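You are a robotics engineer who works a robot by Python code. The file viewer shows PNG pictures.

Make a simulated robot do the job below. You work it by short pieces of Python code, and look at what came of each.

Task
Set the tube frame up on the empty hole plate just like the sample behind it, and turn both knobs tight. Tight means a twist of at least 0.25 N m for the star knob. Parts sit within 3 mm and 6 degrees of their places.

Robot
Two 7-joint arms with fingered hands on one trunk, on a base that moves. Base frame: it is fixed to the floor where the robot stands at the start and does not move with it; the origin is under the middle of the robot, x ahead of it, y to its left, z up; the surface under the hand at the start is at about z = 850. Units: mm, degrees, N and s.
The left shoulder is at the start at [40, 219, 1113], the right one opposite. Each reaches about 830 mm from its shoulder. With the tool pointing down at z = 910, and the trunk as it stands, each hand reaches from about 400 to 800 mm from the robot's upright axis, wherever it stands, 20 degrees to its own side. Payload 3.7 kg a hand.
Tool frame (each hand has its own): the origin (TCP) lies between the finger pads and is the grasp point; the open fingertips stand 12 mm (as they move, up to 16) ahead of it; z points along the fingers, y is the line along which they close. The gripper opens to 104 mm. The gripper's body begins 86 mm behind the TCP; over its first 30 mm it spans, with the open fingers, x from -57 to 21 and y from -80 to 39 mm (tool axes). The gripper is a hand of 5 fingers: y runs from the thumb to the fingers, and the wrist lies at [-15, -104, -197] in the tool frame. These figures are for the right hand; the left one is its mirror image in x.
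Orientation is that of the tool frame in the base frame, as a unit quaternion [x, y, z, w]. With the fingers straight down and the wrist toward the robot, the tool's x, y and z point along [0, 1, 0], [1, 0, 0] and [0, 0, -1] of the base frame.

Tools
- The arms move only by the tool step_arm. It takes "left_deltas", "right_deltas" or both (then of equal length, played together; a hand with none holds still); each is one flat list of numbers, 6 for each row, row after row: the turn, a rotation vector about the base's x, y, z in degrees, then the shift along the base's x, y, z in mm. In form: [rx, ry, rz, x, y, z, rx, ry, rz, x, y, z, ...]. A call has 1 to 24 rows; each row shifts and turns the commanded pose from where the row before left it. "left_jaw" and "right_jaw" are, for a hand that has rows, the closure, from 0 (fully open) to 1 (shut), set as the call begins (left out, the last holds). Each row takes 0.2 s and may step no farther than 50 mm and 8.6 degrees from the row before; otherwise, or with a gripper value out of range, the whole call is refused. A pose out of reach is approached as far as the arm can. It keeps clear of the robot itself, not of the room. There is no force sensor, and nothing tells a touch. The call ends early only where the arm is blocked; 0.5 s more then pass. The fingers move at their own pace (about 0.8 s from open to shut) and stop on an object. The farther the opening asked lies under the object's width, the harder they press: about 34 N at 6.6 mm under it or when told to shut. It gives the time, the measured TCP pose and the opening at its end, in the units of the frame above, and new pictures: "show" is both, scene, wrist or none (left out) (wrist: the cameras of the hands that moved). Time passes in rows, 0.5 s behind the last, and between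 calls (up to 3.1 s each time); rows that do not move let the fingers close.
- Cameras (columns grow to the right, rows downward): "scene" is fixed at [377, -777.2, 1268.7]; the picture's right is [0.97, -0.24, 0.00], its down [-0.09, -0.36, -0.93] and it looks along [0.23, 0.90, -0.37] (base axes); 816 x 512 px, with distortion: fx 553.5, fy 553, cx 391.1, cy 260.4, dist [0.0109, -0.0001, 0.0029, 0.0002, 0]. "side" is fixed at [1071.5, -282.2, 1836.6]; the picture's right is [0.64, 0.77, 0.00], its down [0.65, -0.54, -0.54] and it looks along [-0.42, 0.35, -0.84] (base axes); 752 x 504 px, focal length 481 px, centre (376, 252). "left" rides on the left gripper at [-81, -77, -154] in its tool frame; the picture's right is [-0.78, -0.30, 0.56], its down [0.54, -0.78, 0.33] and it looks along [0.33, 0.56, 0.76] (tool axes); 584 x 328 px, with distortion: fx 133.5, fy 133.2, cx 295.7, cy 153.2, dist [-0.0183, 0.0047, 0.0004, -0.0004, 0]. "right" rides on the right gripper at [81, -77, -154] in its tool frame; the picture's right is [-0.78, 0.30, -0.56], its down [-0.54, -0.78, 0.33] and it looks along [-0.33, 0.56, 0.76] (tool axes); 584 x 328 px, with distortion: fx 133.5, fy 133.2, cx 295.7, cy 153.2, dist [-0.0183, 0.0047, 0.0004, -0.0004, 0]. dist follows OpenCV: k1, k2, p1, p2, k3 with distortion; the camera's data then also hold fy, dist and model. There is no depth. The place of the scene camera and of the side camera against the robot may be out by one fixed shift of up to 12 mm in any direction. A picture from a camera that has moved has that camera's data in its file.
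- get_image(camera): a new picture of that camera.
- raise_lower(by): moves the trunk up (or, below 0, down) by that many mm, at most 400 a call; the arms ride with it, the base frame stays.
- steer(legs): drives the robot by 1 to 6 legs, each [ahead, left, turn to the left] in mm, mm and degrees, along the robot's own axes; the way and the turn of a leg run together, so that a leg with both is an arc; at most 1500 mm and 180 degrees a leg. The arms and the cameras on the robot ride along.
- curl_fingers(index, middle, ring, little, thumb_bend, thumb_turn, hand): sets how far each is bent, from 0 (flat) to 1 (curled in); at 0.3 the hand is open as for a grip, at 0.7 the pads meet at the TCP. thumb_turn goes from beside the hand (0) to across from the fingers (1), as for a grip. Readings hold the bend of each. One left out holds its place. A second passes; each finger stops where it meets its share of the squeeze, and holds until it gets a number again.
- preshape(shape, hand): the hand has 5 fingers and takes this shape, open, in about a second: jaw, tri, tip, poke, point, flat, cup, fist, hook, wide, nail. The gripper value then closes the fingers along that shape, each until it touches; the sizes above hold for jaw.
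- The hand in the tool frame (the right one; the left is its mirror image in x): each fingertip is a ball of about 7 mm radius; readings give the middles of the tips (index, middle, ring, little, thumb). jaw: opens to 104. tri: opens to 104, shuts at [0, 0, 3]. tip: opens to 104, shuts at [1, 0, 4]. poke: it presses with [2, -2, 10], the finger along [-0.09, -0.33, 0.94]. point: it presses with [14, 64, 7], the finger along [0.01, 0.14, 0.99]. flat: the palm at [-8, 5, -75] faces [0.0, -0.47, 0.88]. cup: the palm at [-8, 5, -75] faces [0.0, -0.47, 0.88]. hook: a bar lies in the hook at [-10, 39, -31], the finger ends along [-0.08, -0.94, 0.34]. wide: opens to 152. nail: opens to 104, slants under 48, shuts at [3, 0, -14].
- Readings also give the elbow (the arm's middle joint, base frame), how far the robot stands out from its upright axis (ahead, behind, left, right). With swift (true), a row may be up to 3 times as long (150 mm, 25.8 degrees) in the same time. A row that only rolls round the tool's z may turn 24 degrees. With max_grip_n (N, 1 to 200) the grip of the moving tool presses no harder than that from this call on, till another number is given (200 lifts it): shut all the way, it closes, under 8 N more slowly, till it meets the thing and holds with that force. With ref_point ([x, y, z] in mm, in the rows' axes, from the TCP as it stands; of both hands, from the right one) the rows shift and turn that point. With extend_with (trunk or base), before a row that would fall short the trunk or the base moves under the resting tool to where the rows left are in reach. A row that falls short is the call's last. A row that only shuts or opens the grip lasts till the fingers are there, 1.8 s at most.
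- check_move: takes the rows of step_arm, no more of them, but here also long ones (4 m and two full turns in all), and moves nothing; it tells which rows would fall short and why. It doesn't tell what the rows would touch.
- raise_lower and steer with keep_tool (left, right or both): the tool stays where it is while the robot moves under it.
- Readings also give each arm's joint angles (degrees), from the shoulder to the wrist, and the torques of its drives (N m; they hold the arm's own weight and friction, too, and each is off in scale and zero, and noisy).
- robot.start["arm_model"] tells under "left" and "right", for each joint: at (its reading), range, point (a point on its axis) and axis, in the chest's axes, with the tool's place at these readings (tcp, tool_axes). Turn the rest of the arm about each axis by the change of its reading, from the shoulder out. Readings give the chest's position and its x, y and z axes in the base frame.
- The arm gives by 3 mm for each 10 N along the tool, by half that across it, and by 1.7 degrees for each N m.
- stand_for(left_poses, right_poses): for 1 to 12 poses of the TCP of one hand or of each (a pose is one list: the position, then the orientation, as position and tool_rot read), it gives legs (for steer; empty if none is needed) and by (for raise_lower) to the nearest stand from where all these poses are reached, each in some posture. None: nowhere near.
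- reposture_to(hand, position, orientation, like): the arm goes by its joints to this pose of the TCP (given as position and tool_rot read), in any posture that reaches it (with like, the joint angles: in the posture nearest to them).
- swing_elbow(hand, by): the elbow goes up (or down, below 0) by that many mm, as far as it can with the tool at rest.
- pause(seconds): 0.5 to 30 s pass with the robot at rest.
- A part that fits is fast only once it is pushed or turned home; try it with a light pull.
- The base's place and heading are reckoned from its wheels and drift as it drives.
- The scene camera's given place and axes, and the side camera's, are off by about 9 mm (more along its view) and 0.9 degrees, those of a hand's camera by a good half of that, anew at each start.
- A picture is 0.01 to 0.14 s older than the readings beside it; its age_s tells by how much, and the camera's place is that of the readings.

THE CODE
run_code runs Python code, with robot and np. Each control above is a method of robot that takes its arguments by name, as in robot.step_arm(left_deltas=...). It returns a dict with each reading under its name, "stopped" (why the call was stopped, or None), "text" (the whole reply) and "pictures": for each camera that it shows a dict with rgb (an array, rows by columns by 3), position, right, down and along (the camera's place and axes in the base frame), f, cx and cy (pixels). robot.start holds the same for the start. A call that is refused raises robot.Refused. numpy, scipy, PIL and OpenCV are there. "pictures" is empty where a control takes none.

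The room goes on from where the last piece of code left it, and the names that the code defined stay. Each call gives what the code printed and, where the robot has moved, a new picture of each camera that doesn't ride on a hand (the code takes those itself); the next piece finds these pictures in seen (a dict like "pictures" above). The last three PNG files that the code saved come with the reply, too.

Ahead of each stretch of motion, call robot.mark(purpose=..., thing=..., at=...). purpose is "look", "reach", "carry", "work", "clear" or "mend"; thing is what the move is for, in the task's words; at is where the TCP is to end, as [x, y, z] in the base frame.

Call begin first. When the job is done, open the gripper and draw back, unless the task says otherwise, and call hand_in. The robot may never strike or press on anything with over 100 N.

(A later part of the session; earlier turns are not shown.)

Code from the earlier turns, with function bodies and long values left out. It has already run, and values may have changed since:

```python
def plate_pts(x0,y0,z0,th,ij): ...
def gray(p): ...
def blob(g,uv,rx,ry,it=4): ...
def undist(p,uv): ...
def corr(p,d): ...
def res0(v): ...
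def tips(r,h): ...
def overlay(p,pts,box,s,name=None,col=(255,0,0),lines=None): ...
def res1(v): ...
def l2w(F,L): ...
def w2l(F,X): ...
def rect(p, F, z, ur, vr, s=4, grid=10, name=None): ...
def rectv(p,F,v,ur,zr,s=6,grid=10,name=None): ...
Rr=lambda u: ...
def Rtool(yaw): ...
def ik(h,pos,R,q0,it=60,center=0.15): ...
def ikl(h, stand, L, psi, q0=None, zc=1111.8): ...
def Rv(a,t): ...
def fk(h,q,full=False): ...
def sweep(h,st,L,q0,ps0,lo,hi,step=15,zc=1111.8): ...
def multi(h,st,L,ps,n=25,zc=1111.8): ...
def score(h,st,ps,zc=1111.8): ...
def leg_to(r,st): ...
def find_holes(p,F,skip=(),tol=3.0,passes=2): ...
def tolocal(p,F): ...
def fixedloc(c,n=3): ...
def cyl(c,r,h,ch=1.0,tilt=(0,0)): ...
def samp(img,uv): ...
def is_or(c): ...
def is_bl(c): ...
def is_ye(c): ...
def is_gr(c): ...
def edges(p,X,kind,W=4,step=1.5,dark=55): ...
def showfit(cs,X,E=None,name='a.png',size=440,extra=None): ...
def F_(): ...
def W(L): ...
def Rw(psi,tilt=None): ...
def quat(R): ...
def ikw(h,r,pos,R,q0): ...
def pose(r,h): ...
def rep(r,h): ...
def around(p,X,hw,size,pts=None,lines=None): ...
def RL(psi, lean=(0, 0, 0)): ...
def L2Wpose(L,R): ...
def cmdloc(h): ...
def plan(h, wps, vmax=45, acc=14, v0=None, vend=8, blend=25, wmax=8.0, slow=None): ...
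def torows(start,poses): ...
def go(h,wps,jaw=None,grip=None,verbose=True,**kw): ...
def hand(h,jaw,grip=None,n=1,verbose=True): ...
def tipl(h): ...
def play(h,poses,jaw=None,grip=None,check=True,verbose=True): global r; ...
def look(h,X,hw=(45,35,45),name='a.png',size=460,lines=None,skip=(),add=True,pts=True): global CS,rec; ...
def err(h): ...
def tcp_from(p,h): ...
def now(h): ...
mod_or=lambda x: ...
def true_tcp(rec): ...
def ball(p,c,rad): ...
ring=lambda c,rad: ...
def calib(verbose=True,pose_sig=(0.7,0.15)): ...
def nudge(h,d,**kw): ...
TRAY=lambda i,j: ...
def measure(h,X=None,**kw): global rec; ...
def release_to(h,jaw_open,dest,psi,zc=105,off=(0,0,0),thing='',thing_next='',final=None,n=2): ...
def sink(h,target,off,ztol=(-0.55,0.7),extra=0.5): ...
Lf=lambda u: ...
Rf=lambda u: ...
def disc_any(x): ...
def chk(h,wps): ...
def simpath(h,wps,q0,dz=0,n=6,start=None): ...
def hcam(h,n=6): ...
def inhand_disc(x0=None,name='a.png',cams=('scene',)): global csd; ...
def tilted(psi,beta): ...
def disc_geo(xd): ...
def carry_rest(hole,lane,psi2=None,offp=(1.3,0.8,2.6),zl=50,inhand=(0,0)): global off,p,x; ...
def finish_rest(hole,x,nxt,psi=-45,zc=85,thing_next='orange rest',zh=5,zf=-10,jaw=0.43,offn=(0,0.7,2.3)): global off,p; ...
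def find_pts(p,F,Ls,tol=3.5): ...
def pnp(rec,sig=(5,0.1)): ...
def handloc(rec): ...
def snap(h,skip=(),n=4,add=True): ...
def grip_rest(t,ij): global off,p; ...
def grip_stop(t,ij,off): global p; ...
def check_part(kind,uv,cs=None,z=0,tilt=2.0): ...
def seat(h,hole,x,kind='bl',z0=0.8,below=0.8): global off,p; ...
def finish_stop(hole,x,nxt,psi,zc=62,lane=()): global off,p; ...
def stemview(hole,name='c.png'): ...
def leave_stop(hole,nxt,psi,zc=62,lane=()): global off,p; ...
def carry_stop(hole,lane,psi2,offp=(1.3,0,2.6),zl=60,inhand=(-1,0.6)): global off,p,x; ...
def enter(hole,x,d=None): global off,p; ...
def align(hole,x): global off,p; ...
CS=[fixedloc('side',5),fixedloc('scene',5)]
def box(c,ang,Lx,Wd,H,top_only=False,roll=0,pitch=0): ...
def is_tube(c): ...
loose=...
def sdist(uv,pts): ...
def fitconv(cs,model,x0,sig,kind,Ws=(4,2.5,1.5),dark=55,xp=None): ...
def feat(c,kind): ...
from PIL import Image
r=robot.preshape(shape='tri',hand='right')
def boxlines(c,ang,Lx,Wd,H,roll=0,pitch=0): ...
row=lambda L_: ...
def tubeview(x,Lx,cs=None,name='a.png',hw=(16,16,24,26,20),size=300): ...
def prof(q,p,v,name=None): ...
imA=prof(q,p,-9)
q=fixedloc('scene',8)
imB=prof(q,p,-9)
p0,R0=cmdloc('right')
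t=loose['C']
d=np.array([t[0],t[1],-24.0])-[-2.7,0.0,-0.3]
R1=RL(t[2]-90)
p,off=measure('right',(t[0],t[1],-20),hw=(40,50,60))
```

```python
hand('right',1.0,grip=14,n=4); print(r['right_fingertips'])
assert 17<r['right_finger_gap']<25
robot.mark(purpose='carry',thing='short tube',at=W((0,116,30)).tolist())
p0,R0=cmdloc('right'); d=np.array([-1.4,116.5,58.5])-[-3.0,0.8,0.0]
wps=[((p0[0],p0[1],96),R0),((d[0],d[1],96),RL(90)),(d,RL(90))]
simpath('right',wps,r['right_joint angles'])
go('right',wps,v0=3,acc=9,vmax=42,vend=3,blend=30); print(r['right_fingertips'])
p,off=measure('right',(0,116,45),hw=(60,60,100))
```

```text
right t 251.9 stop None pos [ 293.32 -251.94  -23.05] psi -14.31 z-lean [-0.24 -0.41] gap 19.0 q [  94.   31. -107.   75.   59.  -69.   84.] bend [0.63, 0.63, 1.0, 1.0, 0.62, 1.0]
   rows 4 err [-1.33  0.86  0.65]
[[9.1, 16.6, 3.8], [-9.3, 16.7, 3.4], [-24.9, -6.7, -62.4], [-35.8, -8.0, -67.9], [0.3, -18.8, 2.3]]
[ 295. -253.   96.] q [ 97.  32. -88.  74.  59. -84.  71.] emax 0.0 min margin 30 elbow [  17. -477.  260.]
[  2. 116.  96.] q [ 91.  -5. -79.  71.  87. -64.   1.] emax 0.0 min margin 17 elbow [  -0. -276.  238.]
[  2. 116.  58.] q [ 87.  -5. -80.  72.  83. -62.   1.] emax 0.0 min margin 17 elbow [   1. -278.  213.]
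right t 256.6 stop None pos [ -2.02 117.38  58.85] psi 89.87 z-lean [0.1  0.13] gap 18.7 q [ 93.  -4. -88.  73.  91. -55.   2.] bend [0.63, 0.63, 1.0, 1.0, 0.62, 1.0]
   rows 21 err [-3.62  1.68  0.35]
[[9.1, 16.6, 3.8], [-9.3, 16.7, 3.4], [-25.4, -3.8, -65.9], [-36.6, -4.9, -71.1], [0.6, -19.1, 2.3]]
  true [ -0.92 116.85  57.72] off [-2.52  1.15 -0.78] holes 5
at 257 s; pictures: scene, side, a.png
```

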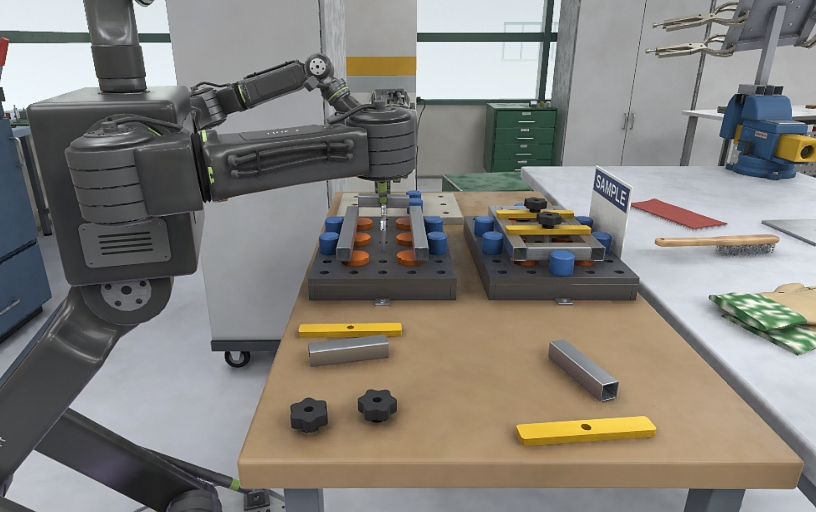

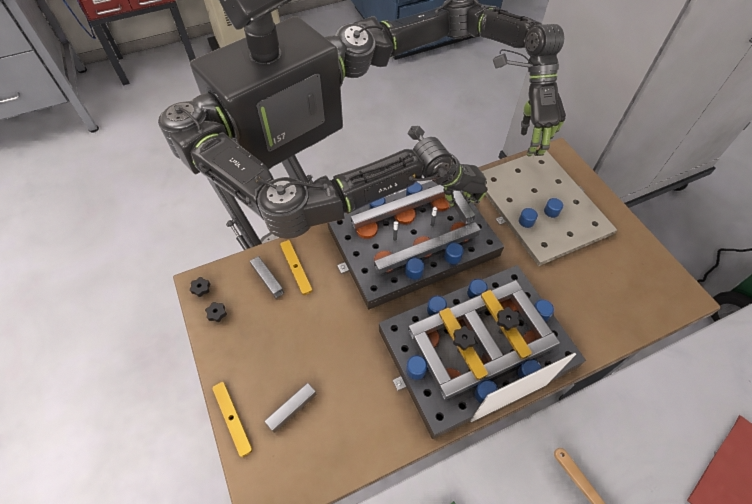

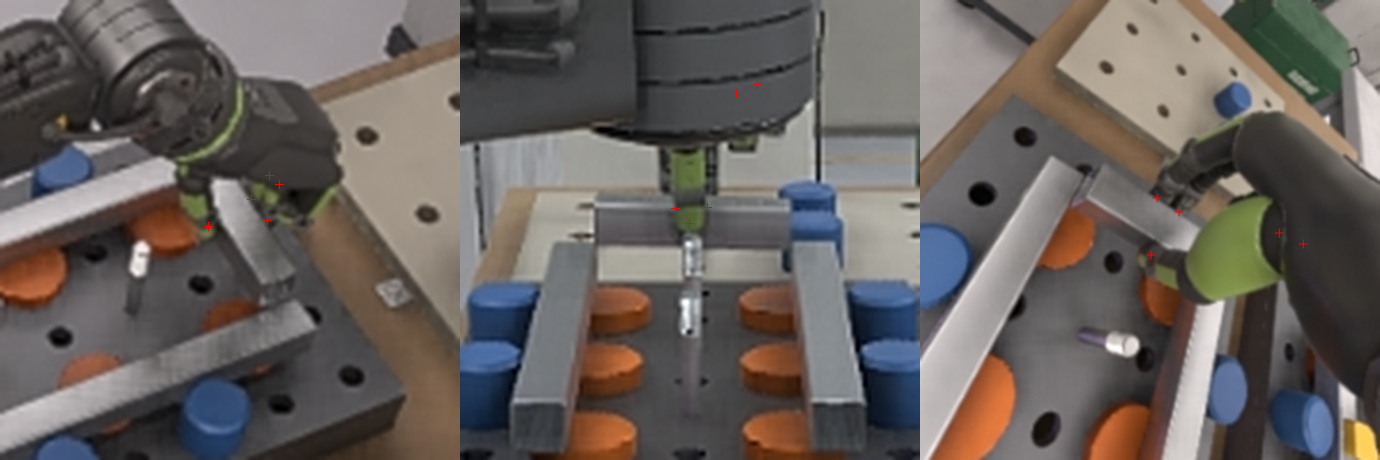

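```python
def gapview(v,zb,uc=0,name='a.png',bright=1.7,ang=0,dv=0):
    q=fixedloc('scene',12); q['rgb']=np.clip((q['rgb'].astype(float)-10)*bright,0,255).astype(np.uint8)
    ls=boxlines((67.5,0,37),90,258,25,25)[:4]+boxlines((-67.5,0,37),90,258,25,25)[:4]+boxlines((uc,v+dv,zb+25),ang,108,25,25)
    hc=CS[2]; sd=CS[0]
    row=lambda L_:np.hstack([around(q,(-54,v-12,40),12,380,None,L_),around(q,(54,v-12,40),12,380,None,L_),around(hc,(-54,v,42),26,380,None,L_),around(sd,(54,v,42),14,380,None,L_)])
    Image.fromarray(np.vstack([row(None),row(ls)])).save(name); return q
q=gapview(116.5,40,0)
```

```text
at 257 s; pictures: a.png
```

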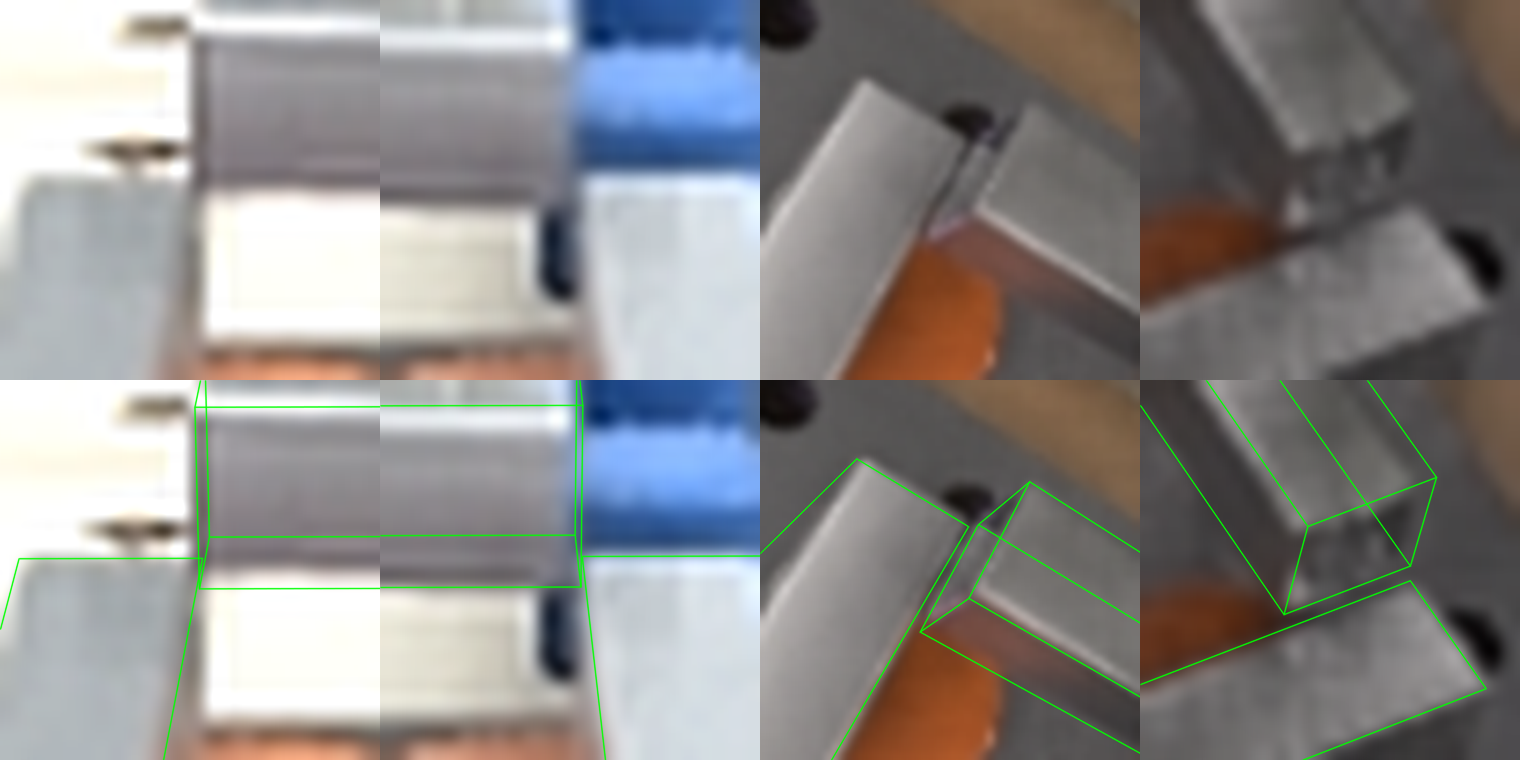

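```python
z0=p[2]
nudge('right',(0,-0.5,-8),v0=1.5,acc=1,vend=1.8,vmax=2.2); print(r['right_fingertips'])
p,off=measure('right',(0,116,40),hw=(60,60,100),name=None); print('sank',z0-p[2])
q=gapview(116,32.5,0)
```

```text
right t 258.1 stop None pos [  0.52 117.52  49.45] psi 89.87 z-lean [0.11 0.01] gap 18.7 q [ 92.  -4. -88.  73.  90. -55.   2.] bend [0.63, 0.63, 1.0, 1.0, 0.62, 1.0]
   rows 4 err [-1.08  2.32 -1.05]
[[9.1, 16.6, 3.8], [-9.3, 16.7, 3.4], [-25.4, -3.8, -65.9], [-36.6, -4.9, -71.1], [0.6, -19.1, 2.3]]
  true [ -1.16 116.63  49.73] off [-2.76  1.43 -0.77] holes 5
sank 7.989941403021362
at 258 s; pictures: scene, side, a.png
```

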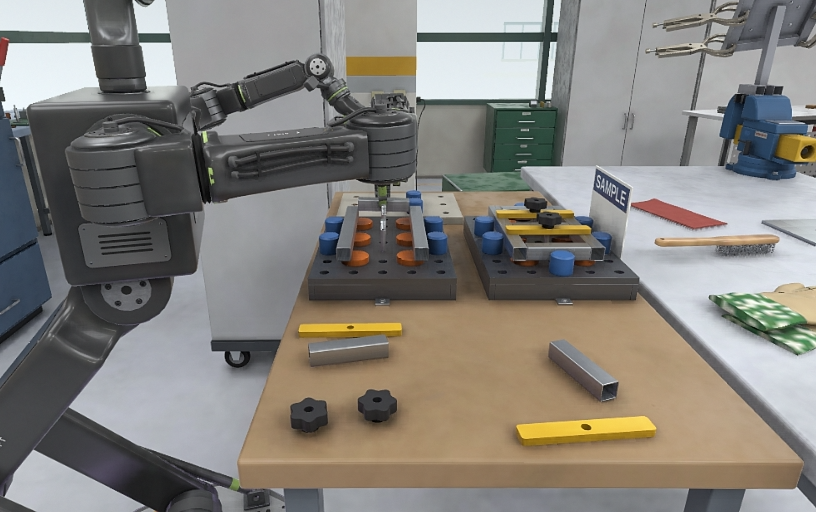

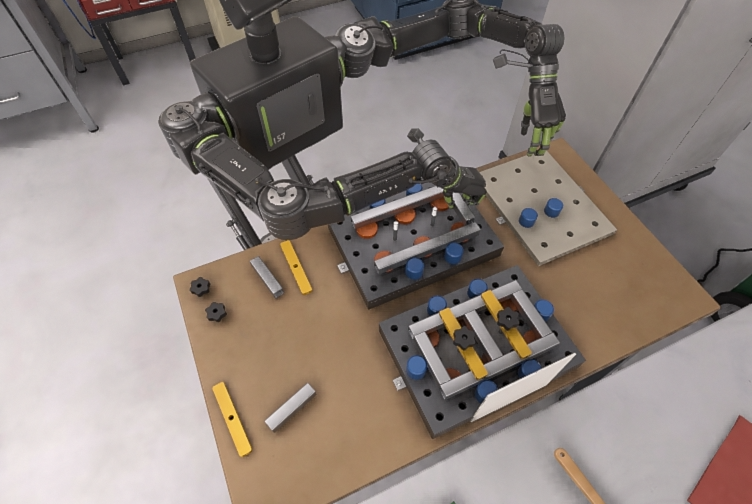

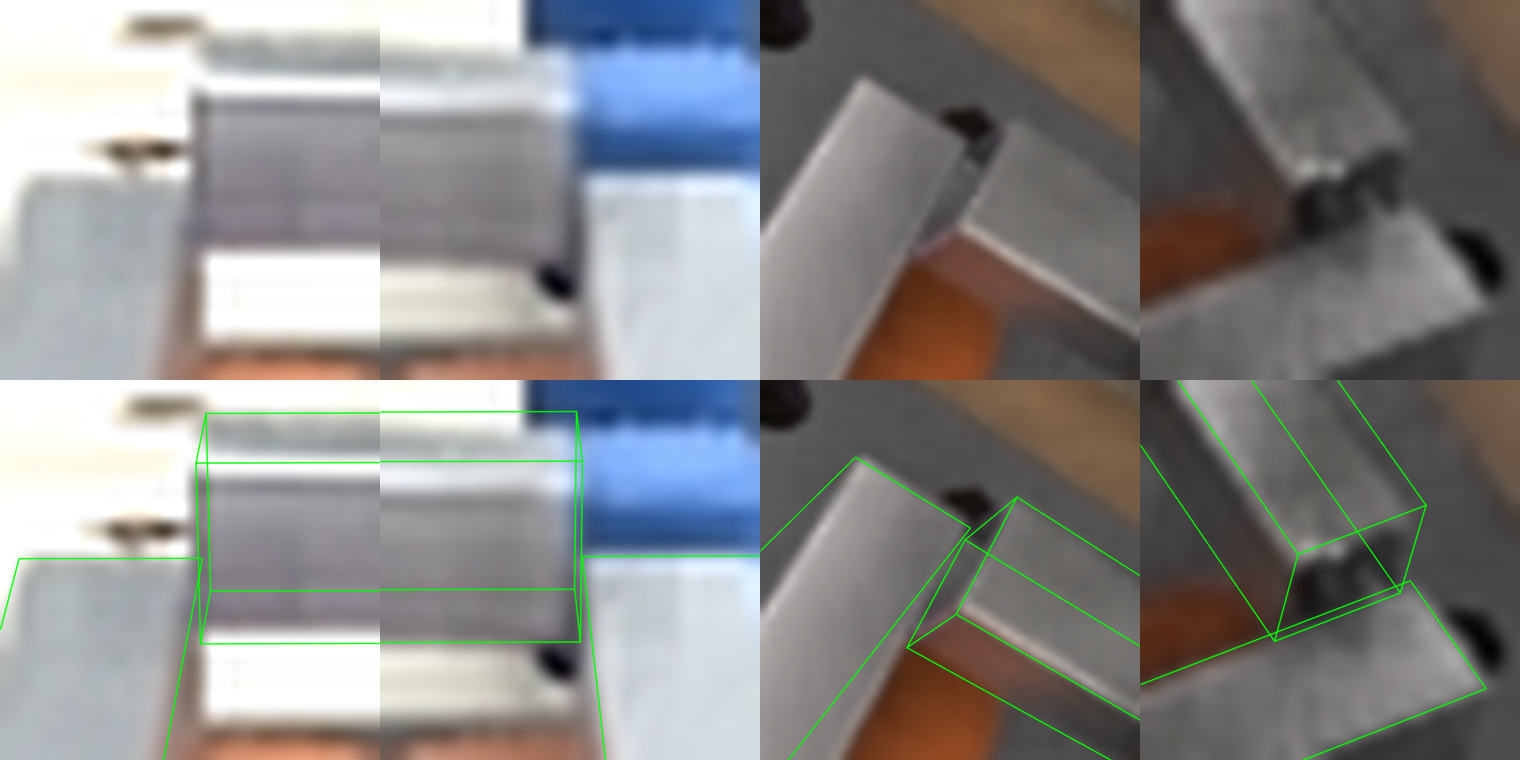

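```python
z0=p[2]
nudge('right',(0,0,-20.8),v0=3,acc=3,vend=1.8,vmax=7); print(r['right_fingertips'])
p,off=measure('right',(0,116,30),hw=(60,60,100),name=None); print('sank',z0-p[2])
q=gapview(116,12,0)
```

```text
right t 259.2 stop None pos [ -2.6  116.41  31.75] psi 89.87 z-lean [0.1  0.13] gap 18.7 q [ 90.  -4. -90.  74.  88. -53.   3.] bend [0.63, 0.63, 1.0, 1.0, 0.62, 1.0]
   rows 4 err [-4.2   1.21  2.05]
[[9.1, 16.6, 3.8], [-9.3, 16.7, 3.4], [-25.4, -3.8, -65.9], [-36.6, -4.9, -71.1], [-0.2, -19.0, 2.8]]
  true [ -2.18 116.45  29.67] off [-3.78  1.25 -0.03] holes 4
sank 20.05604712576158
at 259 s; pictures: scene, side, a.png
```

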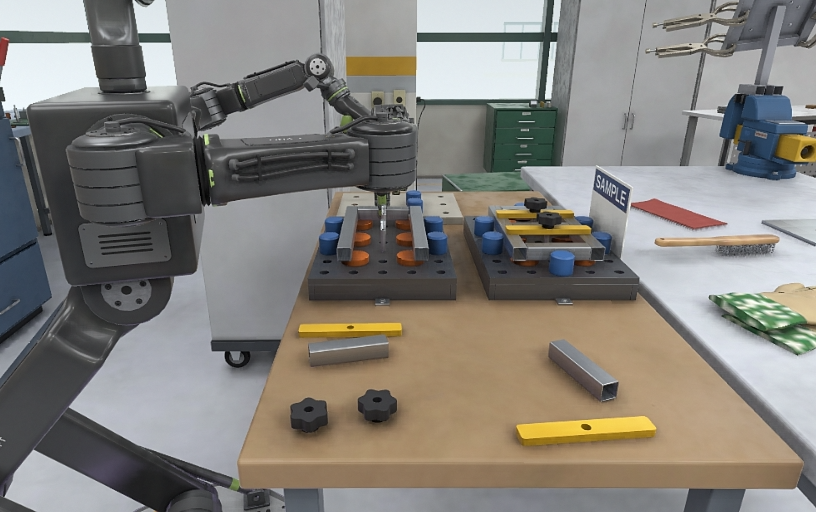

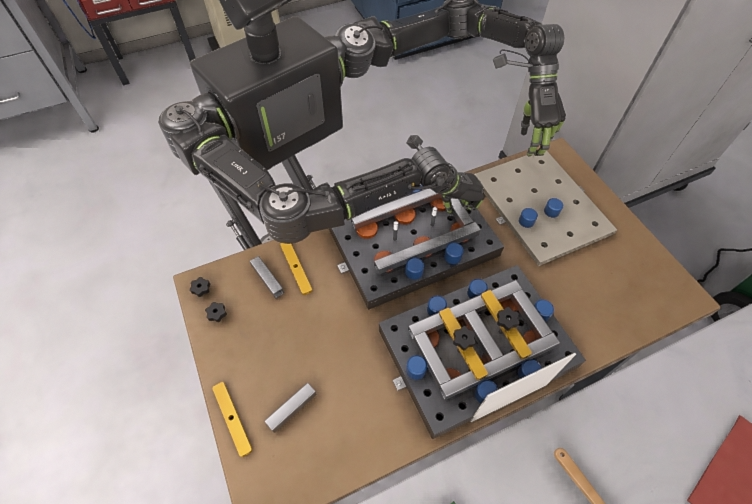

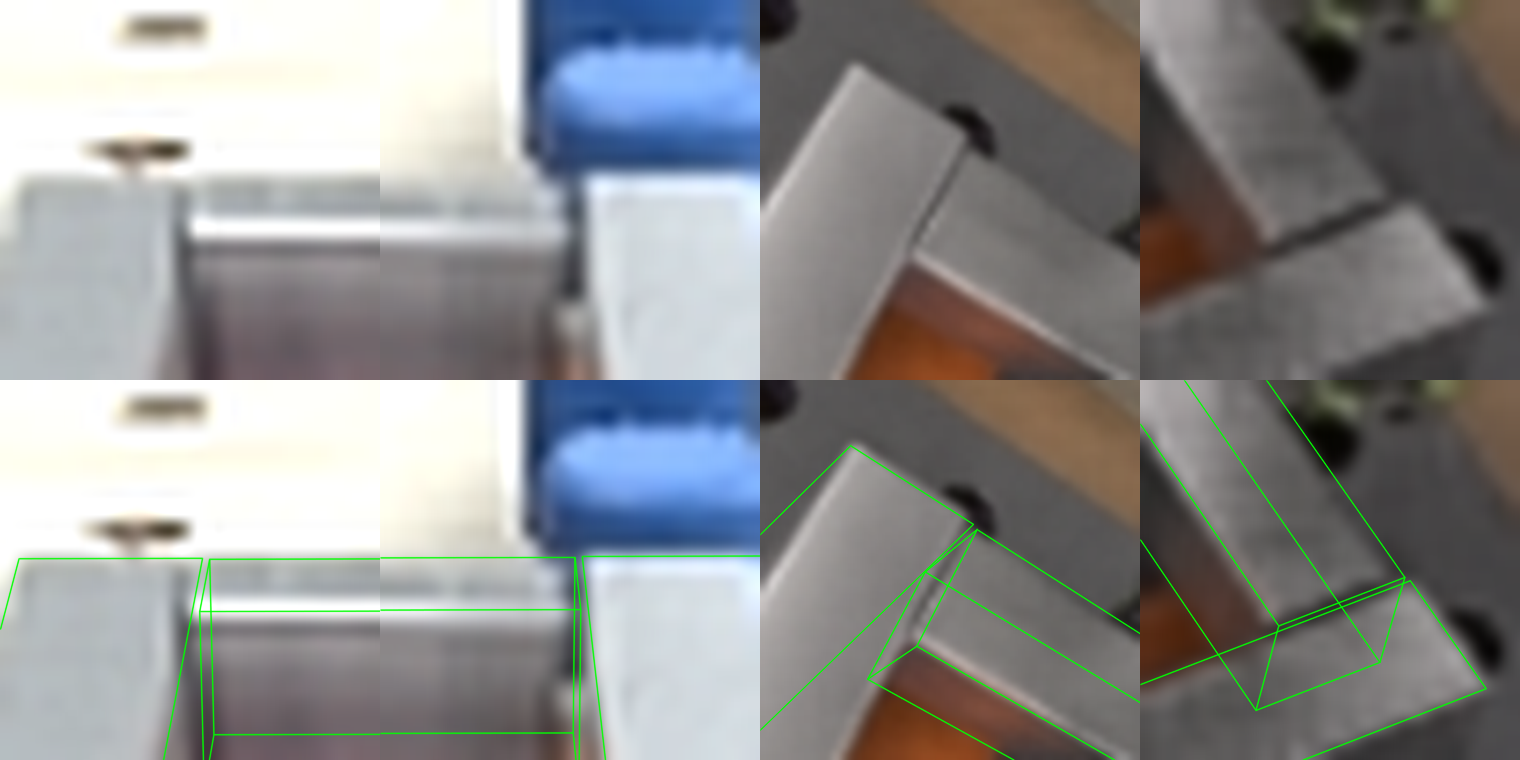

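```python
p0,R0=cmdloc('right'); robot.mark(purpose='clear',thing='short tube',at=W(p0+[0,0,60]).tolist())
hand('right',0.58)
t=loose['B']; robot.mark(purpose='reach',thing='short tube',at=W((t[0],t[1],-24)).tolist())
d=np.array([t[0],t[1]-0.3,-24.0])-[-2.0,0.5,0.3]; R1=RL(t[2]-90)
go('right',[((p0[0],p0[1],98),R0),((p0[0]+0.45*(d[0]-p0[0]),p0[1]+0.45*(d[1]-p0[1]),95),RL(58)),((d[0],d[1],48),R1),(d,R1)],v0=7,acc=12,vend=4,blend=28,vmax=48)
p,off=measure('right',(t[0],t[1],-20),hw=(40,50,60))
tubeview([t[0],t[1],-16.2,t[2],0,0],108,name='b.png')
```

```text
right t 260.7 stop None pos [ -2.58 116.31  31.35] psi 89.87 z-lean [0.1  0.13] gap 42.7 q [ 90.  -4. -90.  74.  88. -53.   3.] bend [0.53, 0.53, 0.96, 0.97, 0.54, 1.0]
   rows 1 err [-4.18  1.11  1.65]
right t 265.3 stop None pos [ 262.62 -403.07  -24.65] psi 19.54 z-lean [-0.16 -0.3 ] gap 42.5 q [ 88.  63. -96.  88.  72. -48.  29.] bend [0.53, 0.53, 0.95, 0.96, 0.54, 1.0]
   rows 18 err [-2.11  1.29 -0.35]
  true [ 260.9  -403.48  -25.3 ] off [-3.83  0.87 -1.  ] holes 0
at 265 s; pictures: scene, side, a.png, b.png
```

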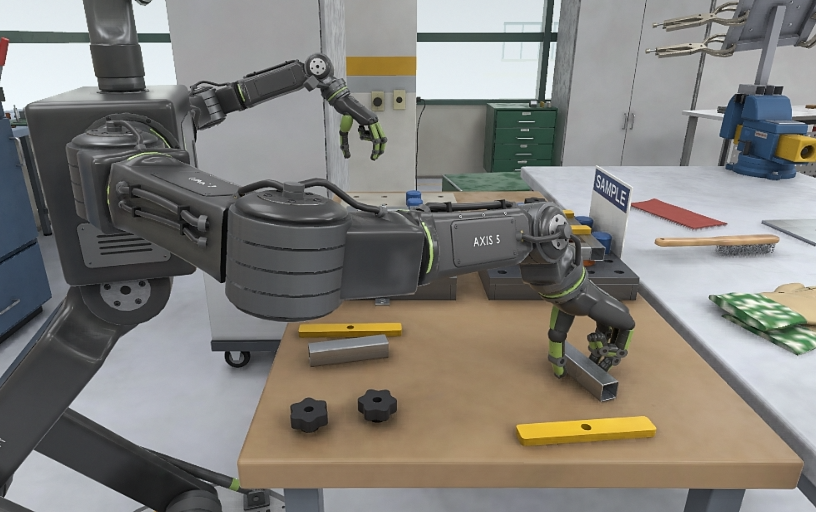

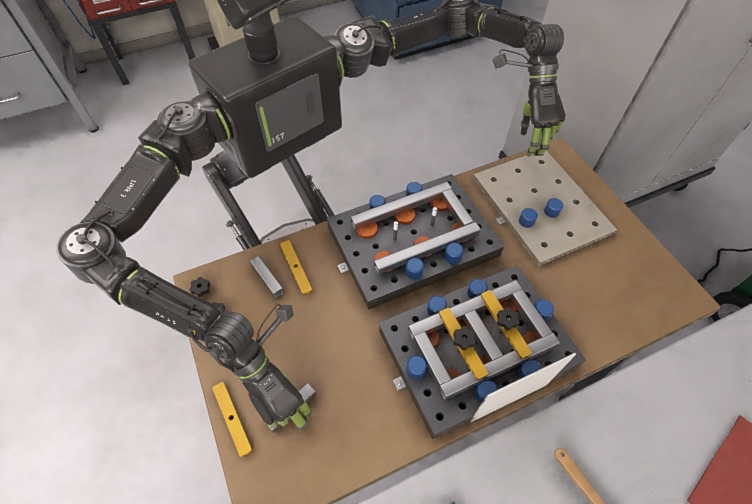

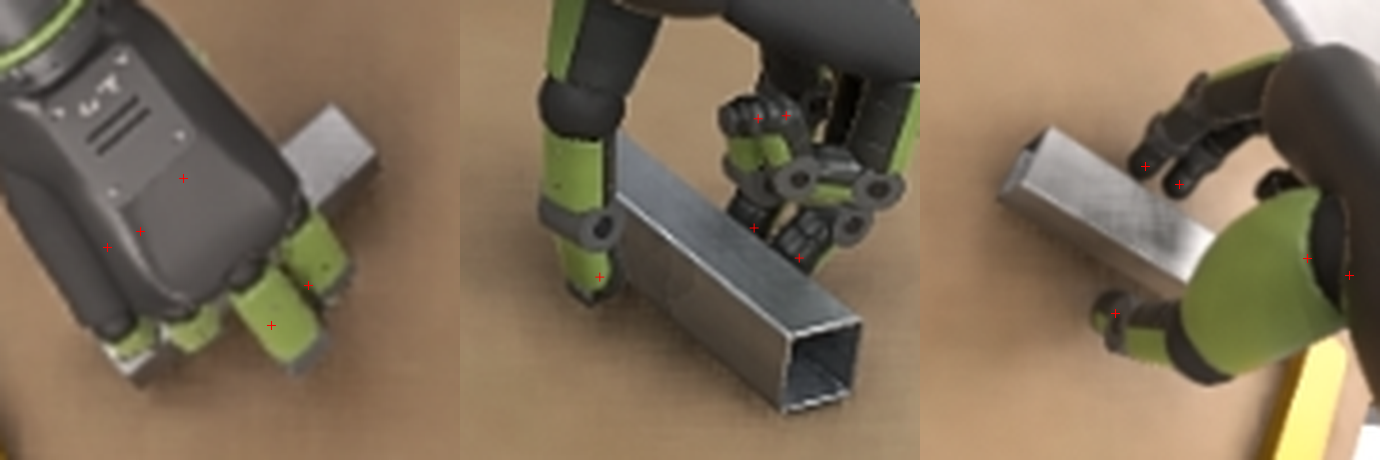

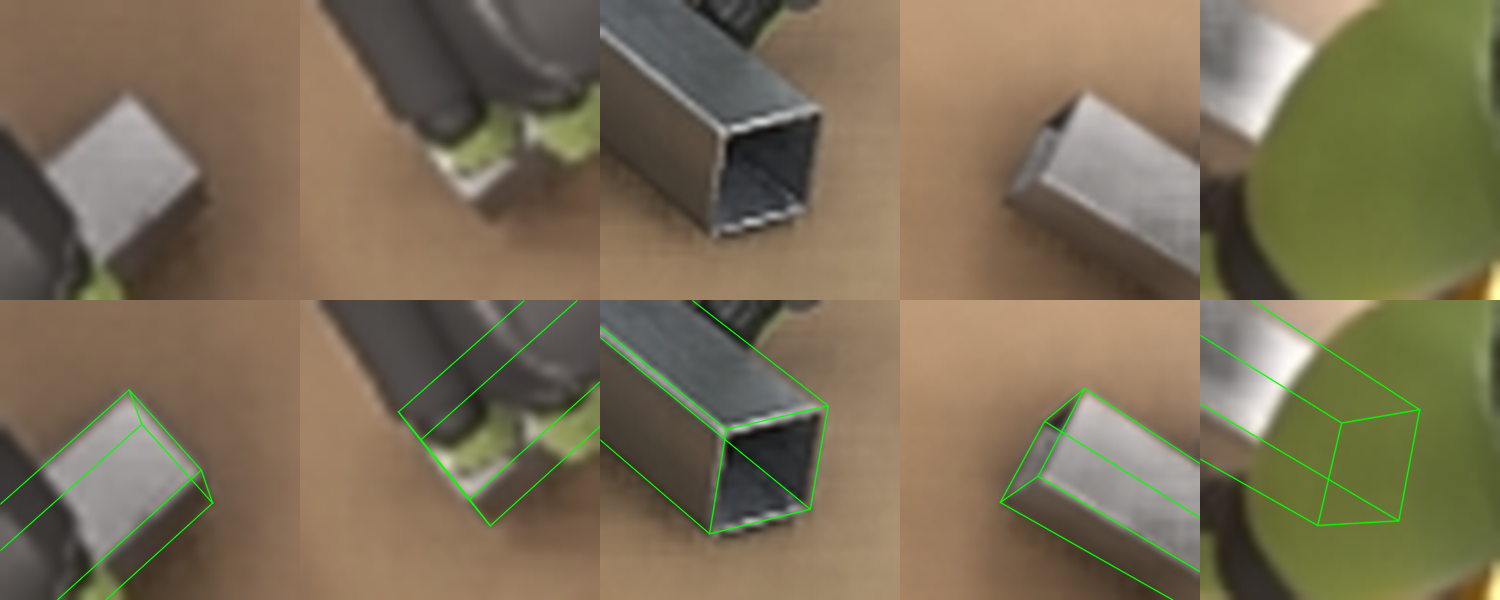

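```python
hand('right',1.0,grip=14,n=4); print(r['right_fingertips'])
assert 17<r['right_finger_gap']<25
robot.mark(purpose='carry',thing='short tube',at=W((0,-116,28)).tolist())
p0,R0=cmdloc('right'); d=np.array([-1.2,-115.3,56.5])-[-3.0,1.1,-0.3]
wps=[((p0[0],p0[1],78),R0),((d[0],d[1]-3,82),RL(90)),(d,RL(90))]
go('right',wps,v0=3,acc=9,vmax=42,vend=3,blend=30); print(r['right_fingertips'])
p,off=measure('right',(0,-116,45),hw=(60,70,100),name='b.png')
q=gapview(-116,40.5,0)
```

```text
right t 267.3 stop None pos [ 262.6  -403.38  -25.15] psi 19.54 z-lean [-0.16 -0.3 ] gap 20.3 q [ 88.  63. -96.  88.  72. -48.  29.] bend [0.63, 0.63, 1.0, 1.0, 0.62, 1.0]
   rows 4 err [-2.13  0.97 -0.85]
[[9.5, 17.5, 4.5], [-8.0, 17.0, 4.1], [-25.2, -6.9, -63.1], [-36.2, -6.7, -68.1], [0.2, -18.0, 2.7]]
right t 271.6 stop None pos [  -1.84 -116.16   55.75] psi 89.76 z-lean [0.11 0.01] gap 20.3 q [ 95.  39. -91. 117.  92. -53.   4.] bend [0.63, 0.63, 1.0, 1.0, 0.62, 1.0]
   rows 17 err [-3.64  0.24 -1.05]
[[9.5, 17.5, 4.5], [-9.1, 15.6, 3.5], [-24.8, -4.0, -66.2], [-37.4, -5.2, -70.7], [0.5, -17.8, 2.8]]
  true [  -1.62 -115.43   56.3 ] off [-3.42  0.97 -0.5 ] holes 8
at 272 s; pictures: scene, side, b.png, a.png
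```

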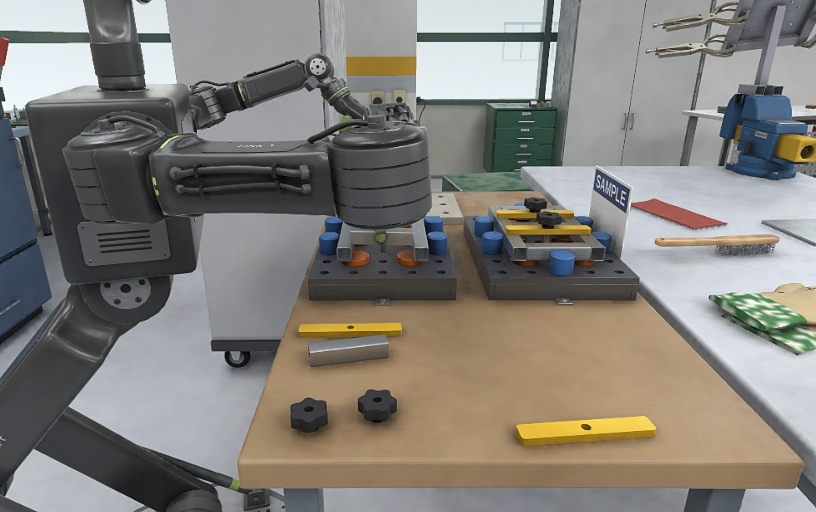

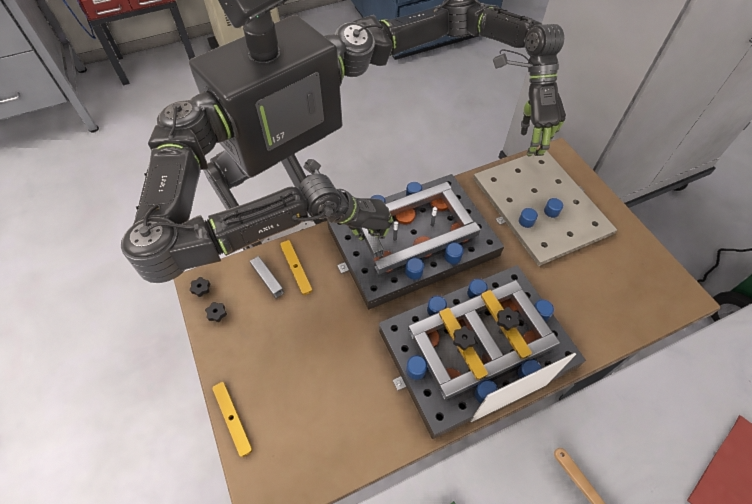

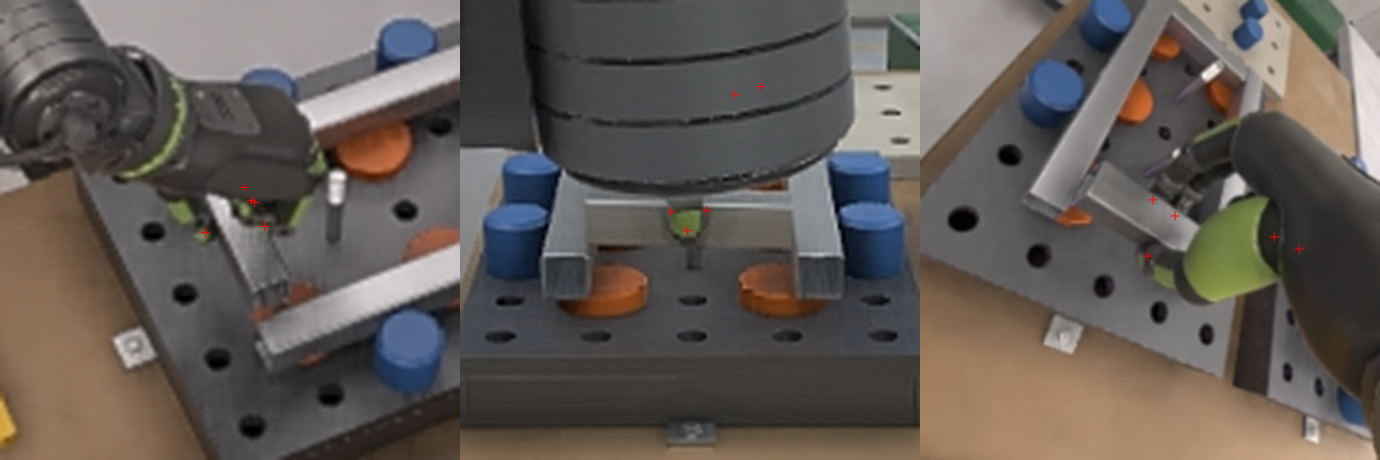

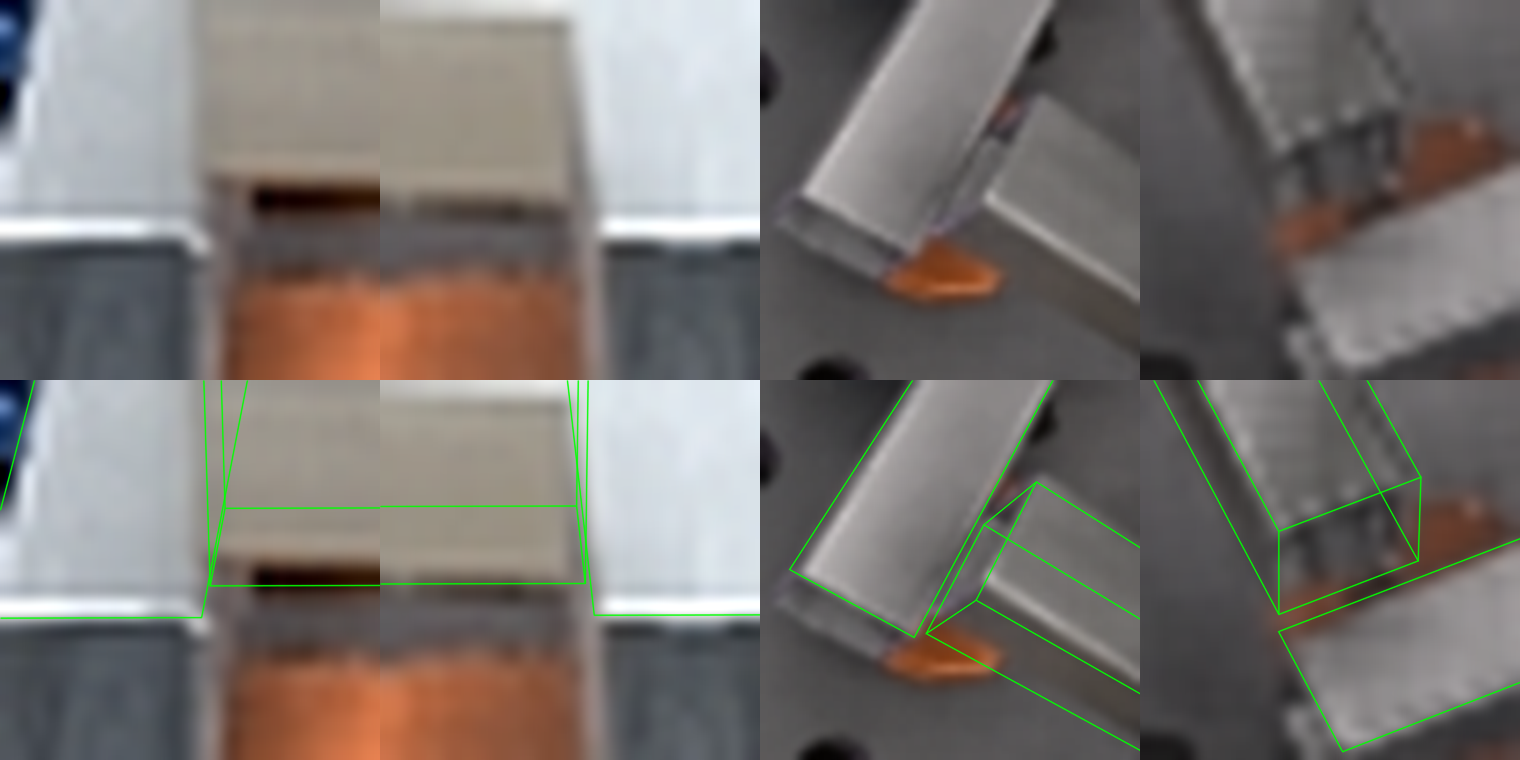

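```python
z0=p[2]; p0,R0=cmdloc('right'); R1=RL(90.7)
go('right',[(p0+[1.1,-1.2,-2],R1),(p0+[1.1,-1.2,-9],R1)],v0=1.5,acc=1,vend=1.8,vmax=2.2,blend=0.7); print(r['right_fingertips'])
p,off=measure('right',(0,-116,40),hw=(60,60,100),name=None); print('sank',z0-p[2])
q=gapview(-116,32,0)
```

```text
right t 273.0 stop None pos [  -0.75 -116.4    49.55] psi 90.45 z-lean [ 0.14 -0.21] gap 20.3 q [ 94.  39. -91. 116.  92. -53.   2.] bend [0.63, 0.63, 1.0, 1.0, 0.62, 1.0]
   rows 5 err [-3.65  1.2   1.75]
[[9.5, 17.5, 4.5], [-9.1, 15.6, 3.5], [-24.8, -4.0, -66.2], [-37.4, -5.2, -70.7], [-0.5, -18.1, 2.9]]
  true [  -0.14 -116.55   48.42] off [-3.04  1.05  0.62] holes 8
sank 7.87156075638282
at 273 s; pictures: scene, side, a.png
```

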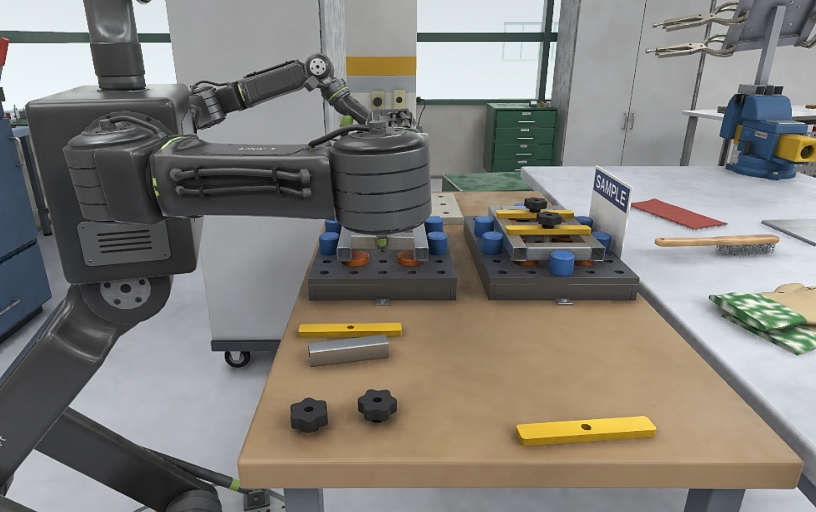

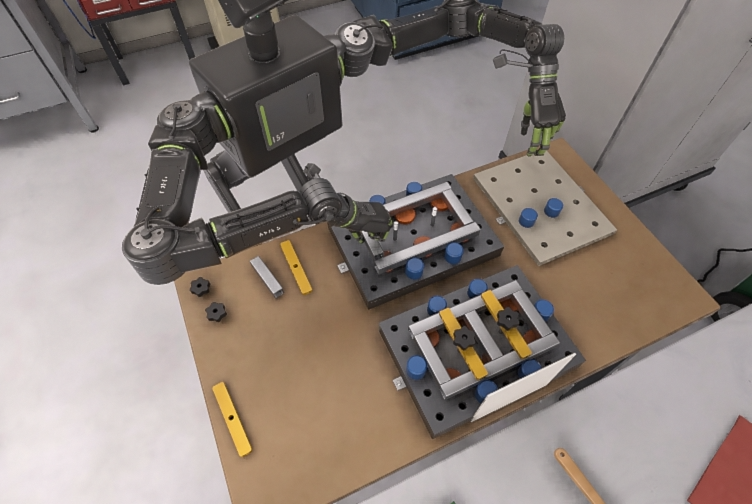

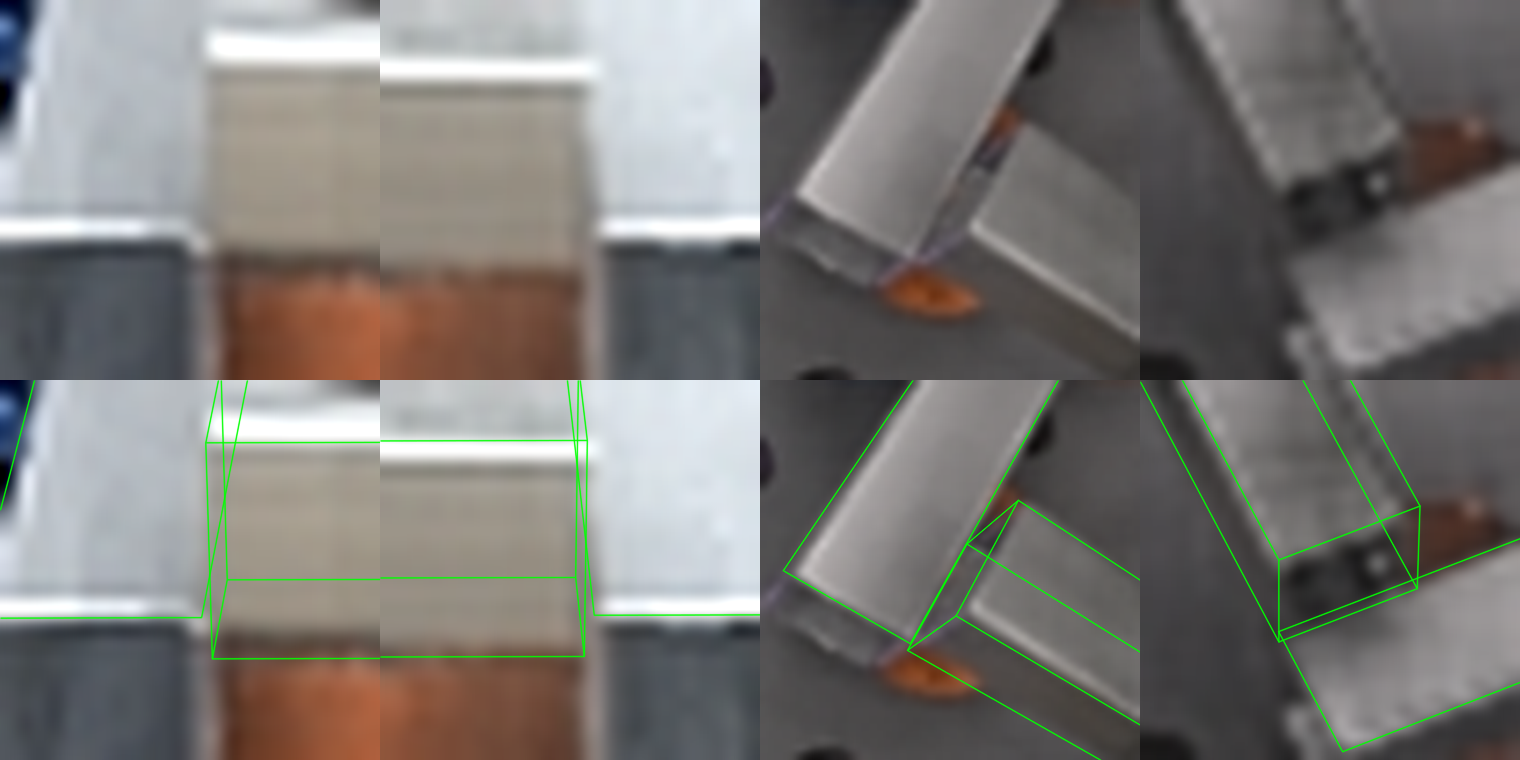

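```python
z0=p[2]
nudge('right',(0,0,-21.2),v0=3,acc=3,vend=1.8,vmax=7); print(r['right_fingertips'])
p,off=measure('right',(0,-116,30),hw=(60,60,100),name='b.png'); print('sank',z0-p[2])
q=gapview(-116,12,0)
```

```text
right t 274.8 stop None pos [  -1.35 -116.86   28.55] psi 90.45 z-lean [ 0.13 -0.1 ] gap 20.1 q [ 92.  39. -92. 116.  89. -51.   2.] bend [0.63, 0.63, 1.0, 1.0, 0.62, 1.0]
   rows 5 err [-4.25  0.74  1.95]
[[9.3, 16.0, 4.5], [-9.1, 15.6, 3.5], [-24.8, -4.0, -66.2], [-37.4, -5.2, -70.7], [-0.5, -18.1, 2.9]]
  true [  -0.39 -116.5    27.56] off [-3.29  1.1   0.96] holes 7
sank 20.85916444837676
at 275 s; pictures: scene, side, b.png, a.png
```

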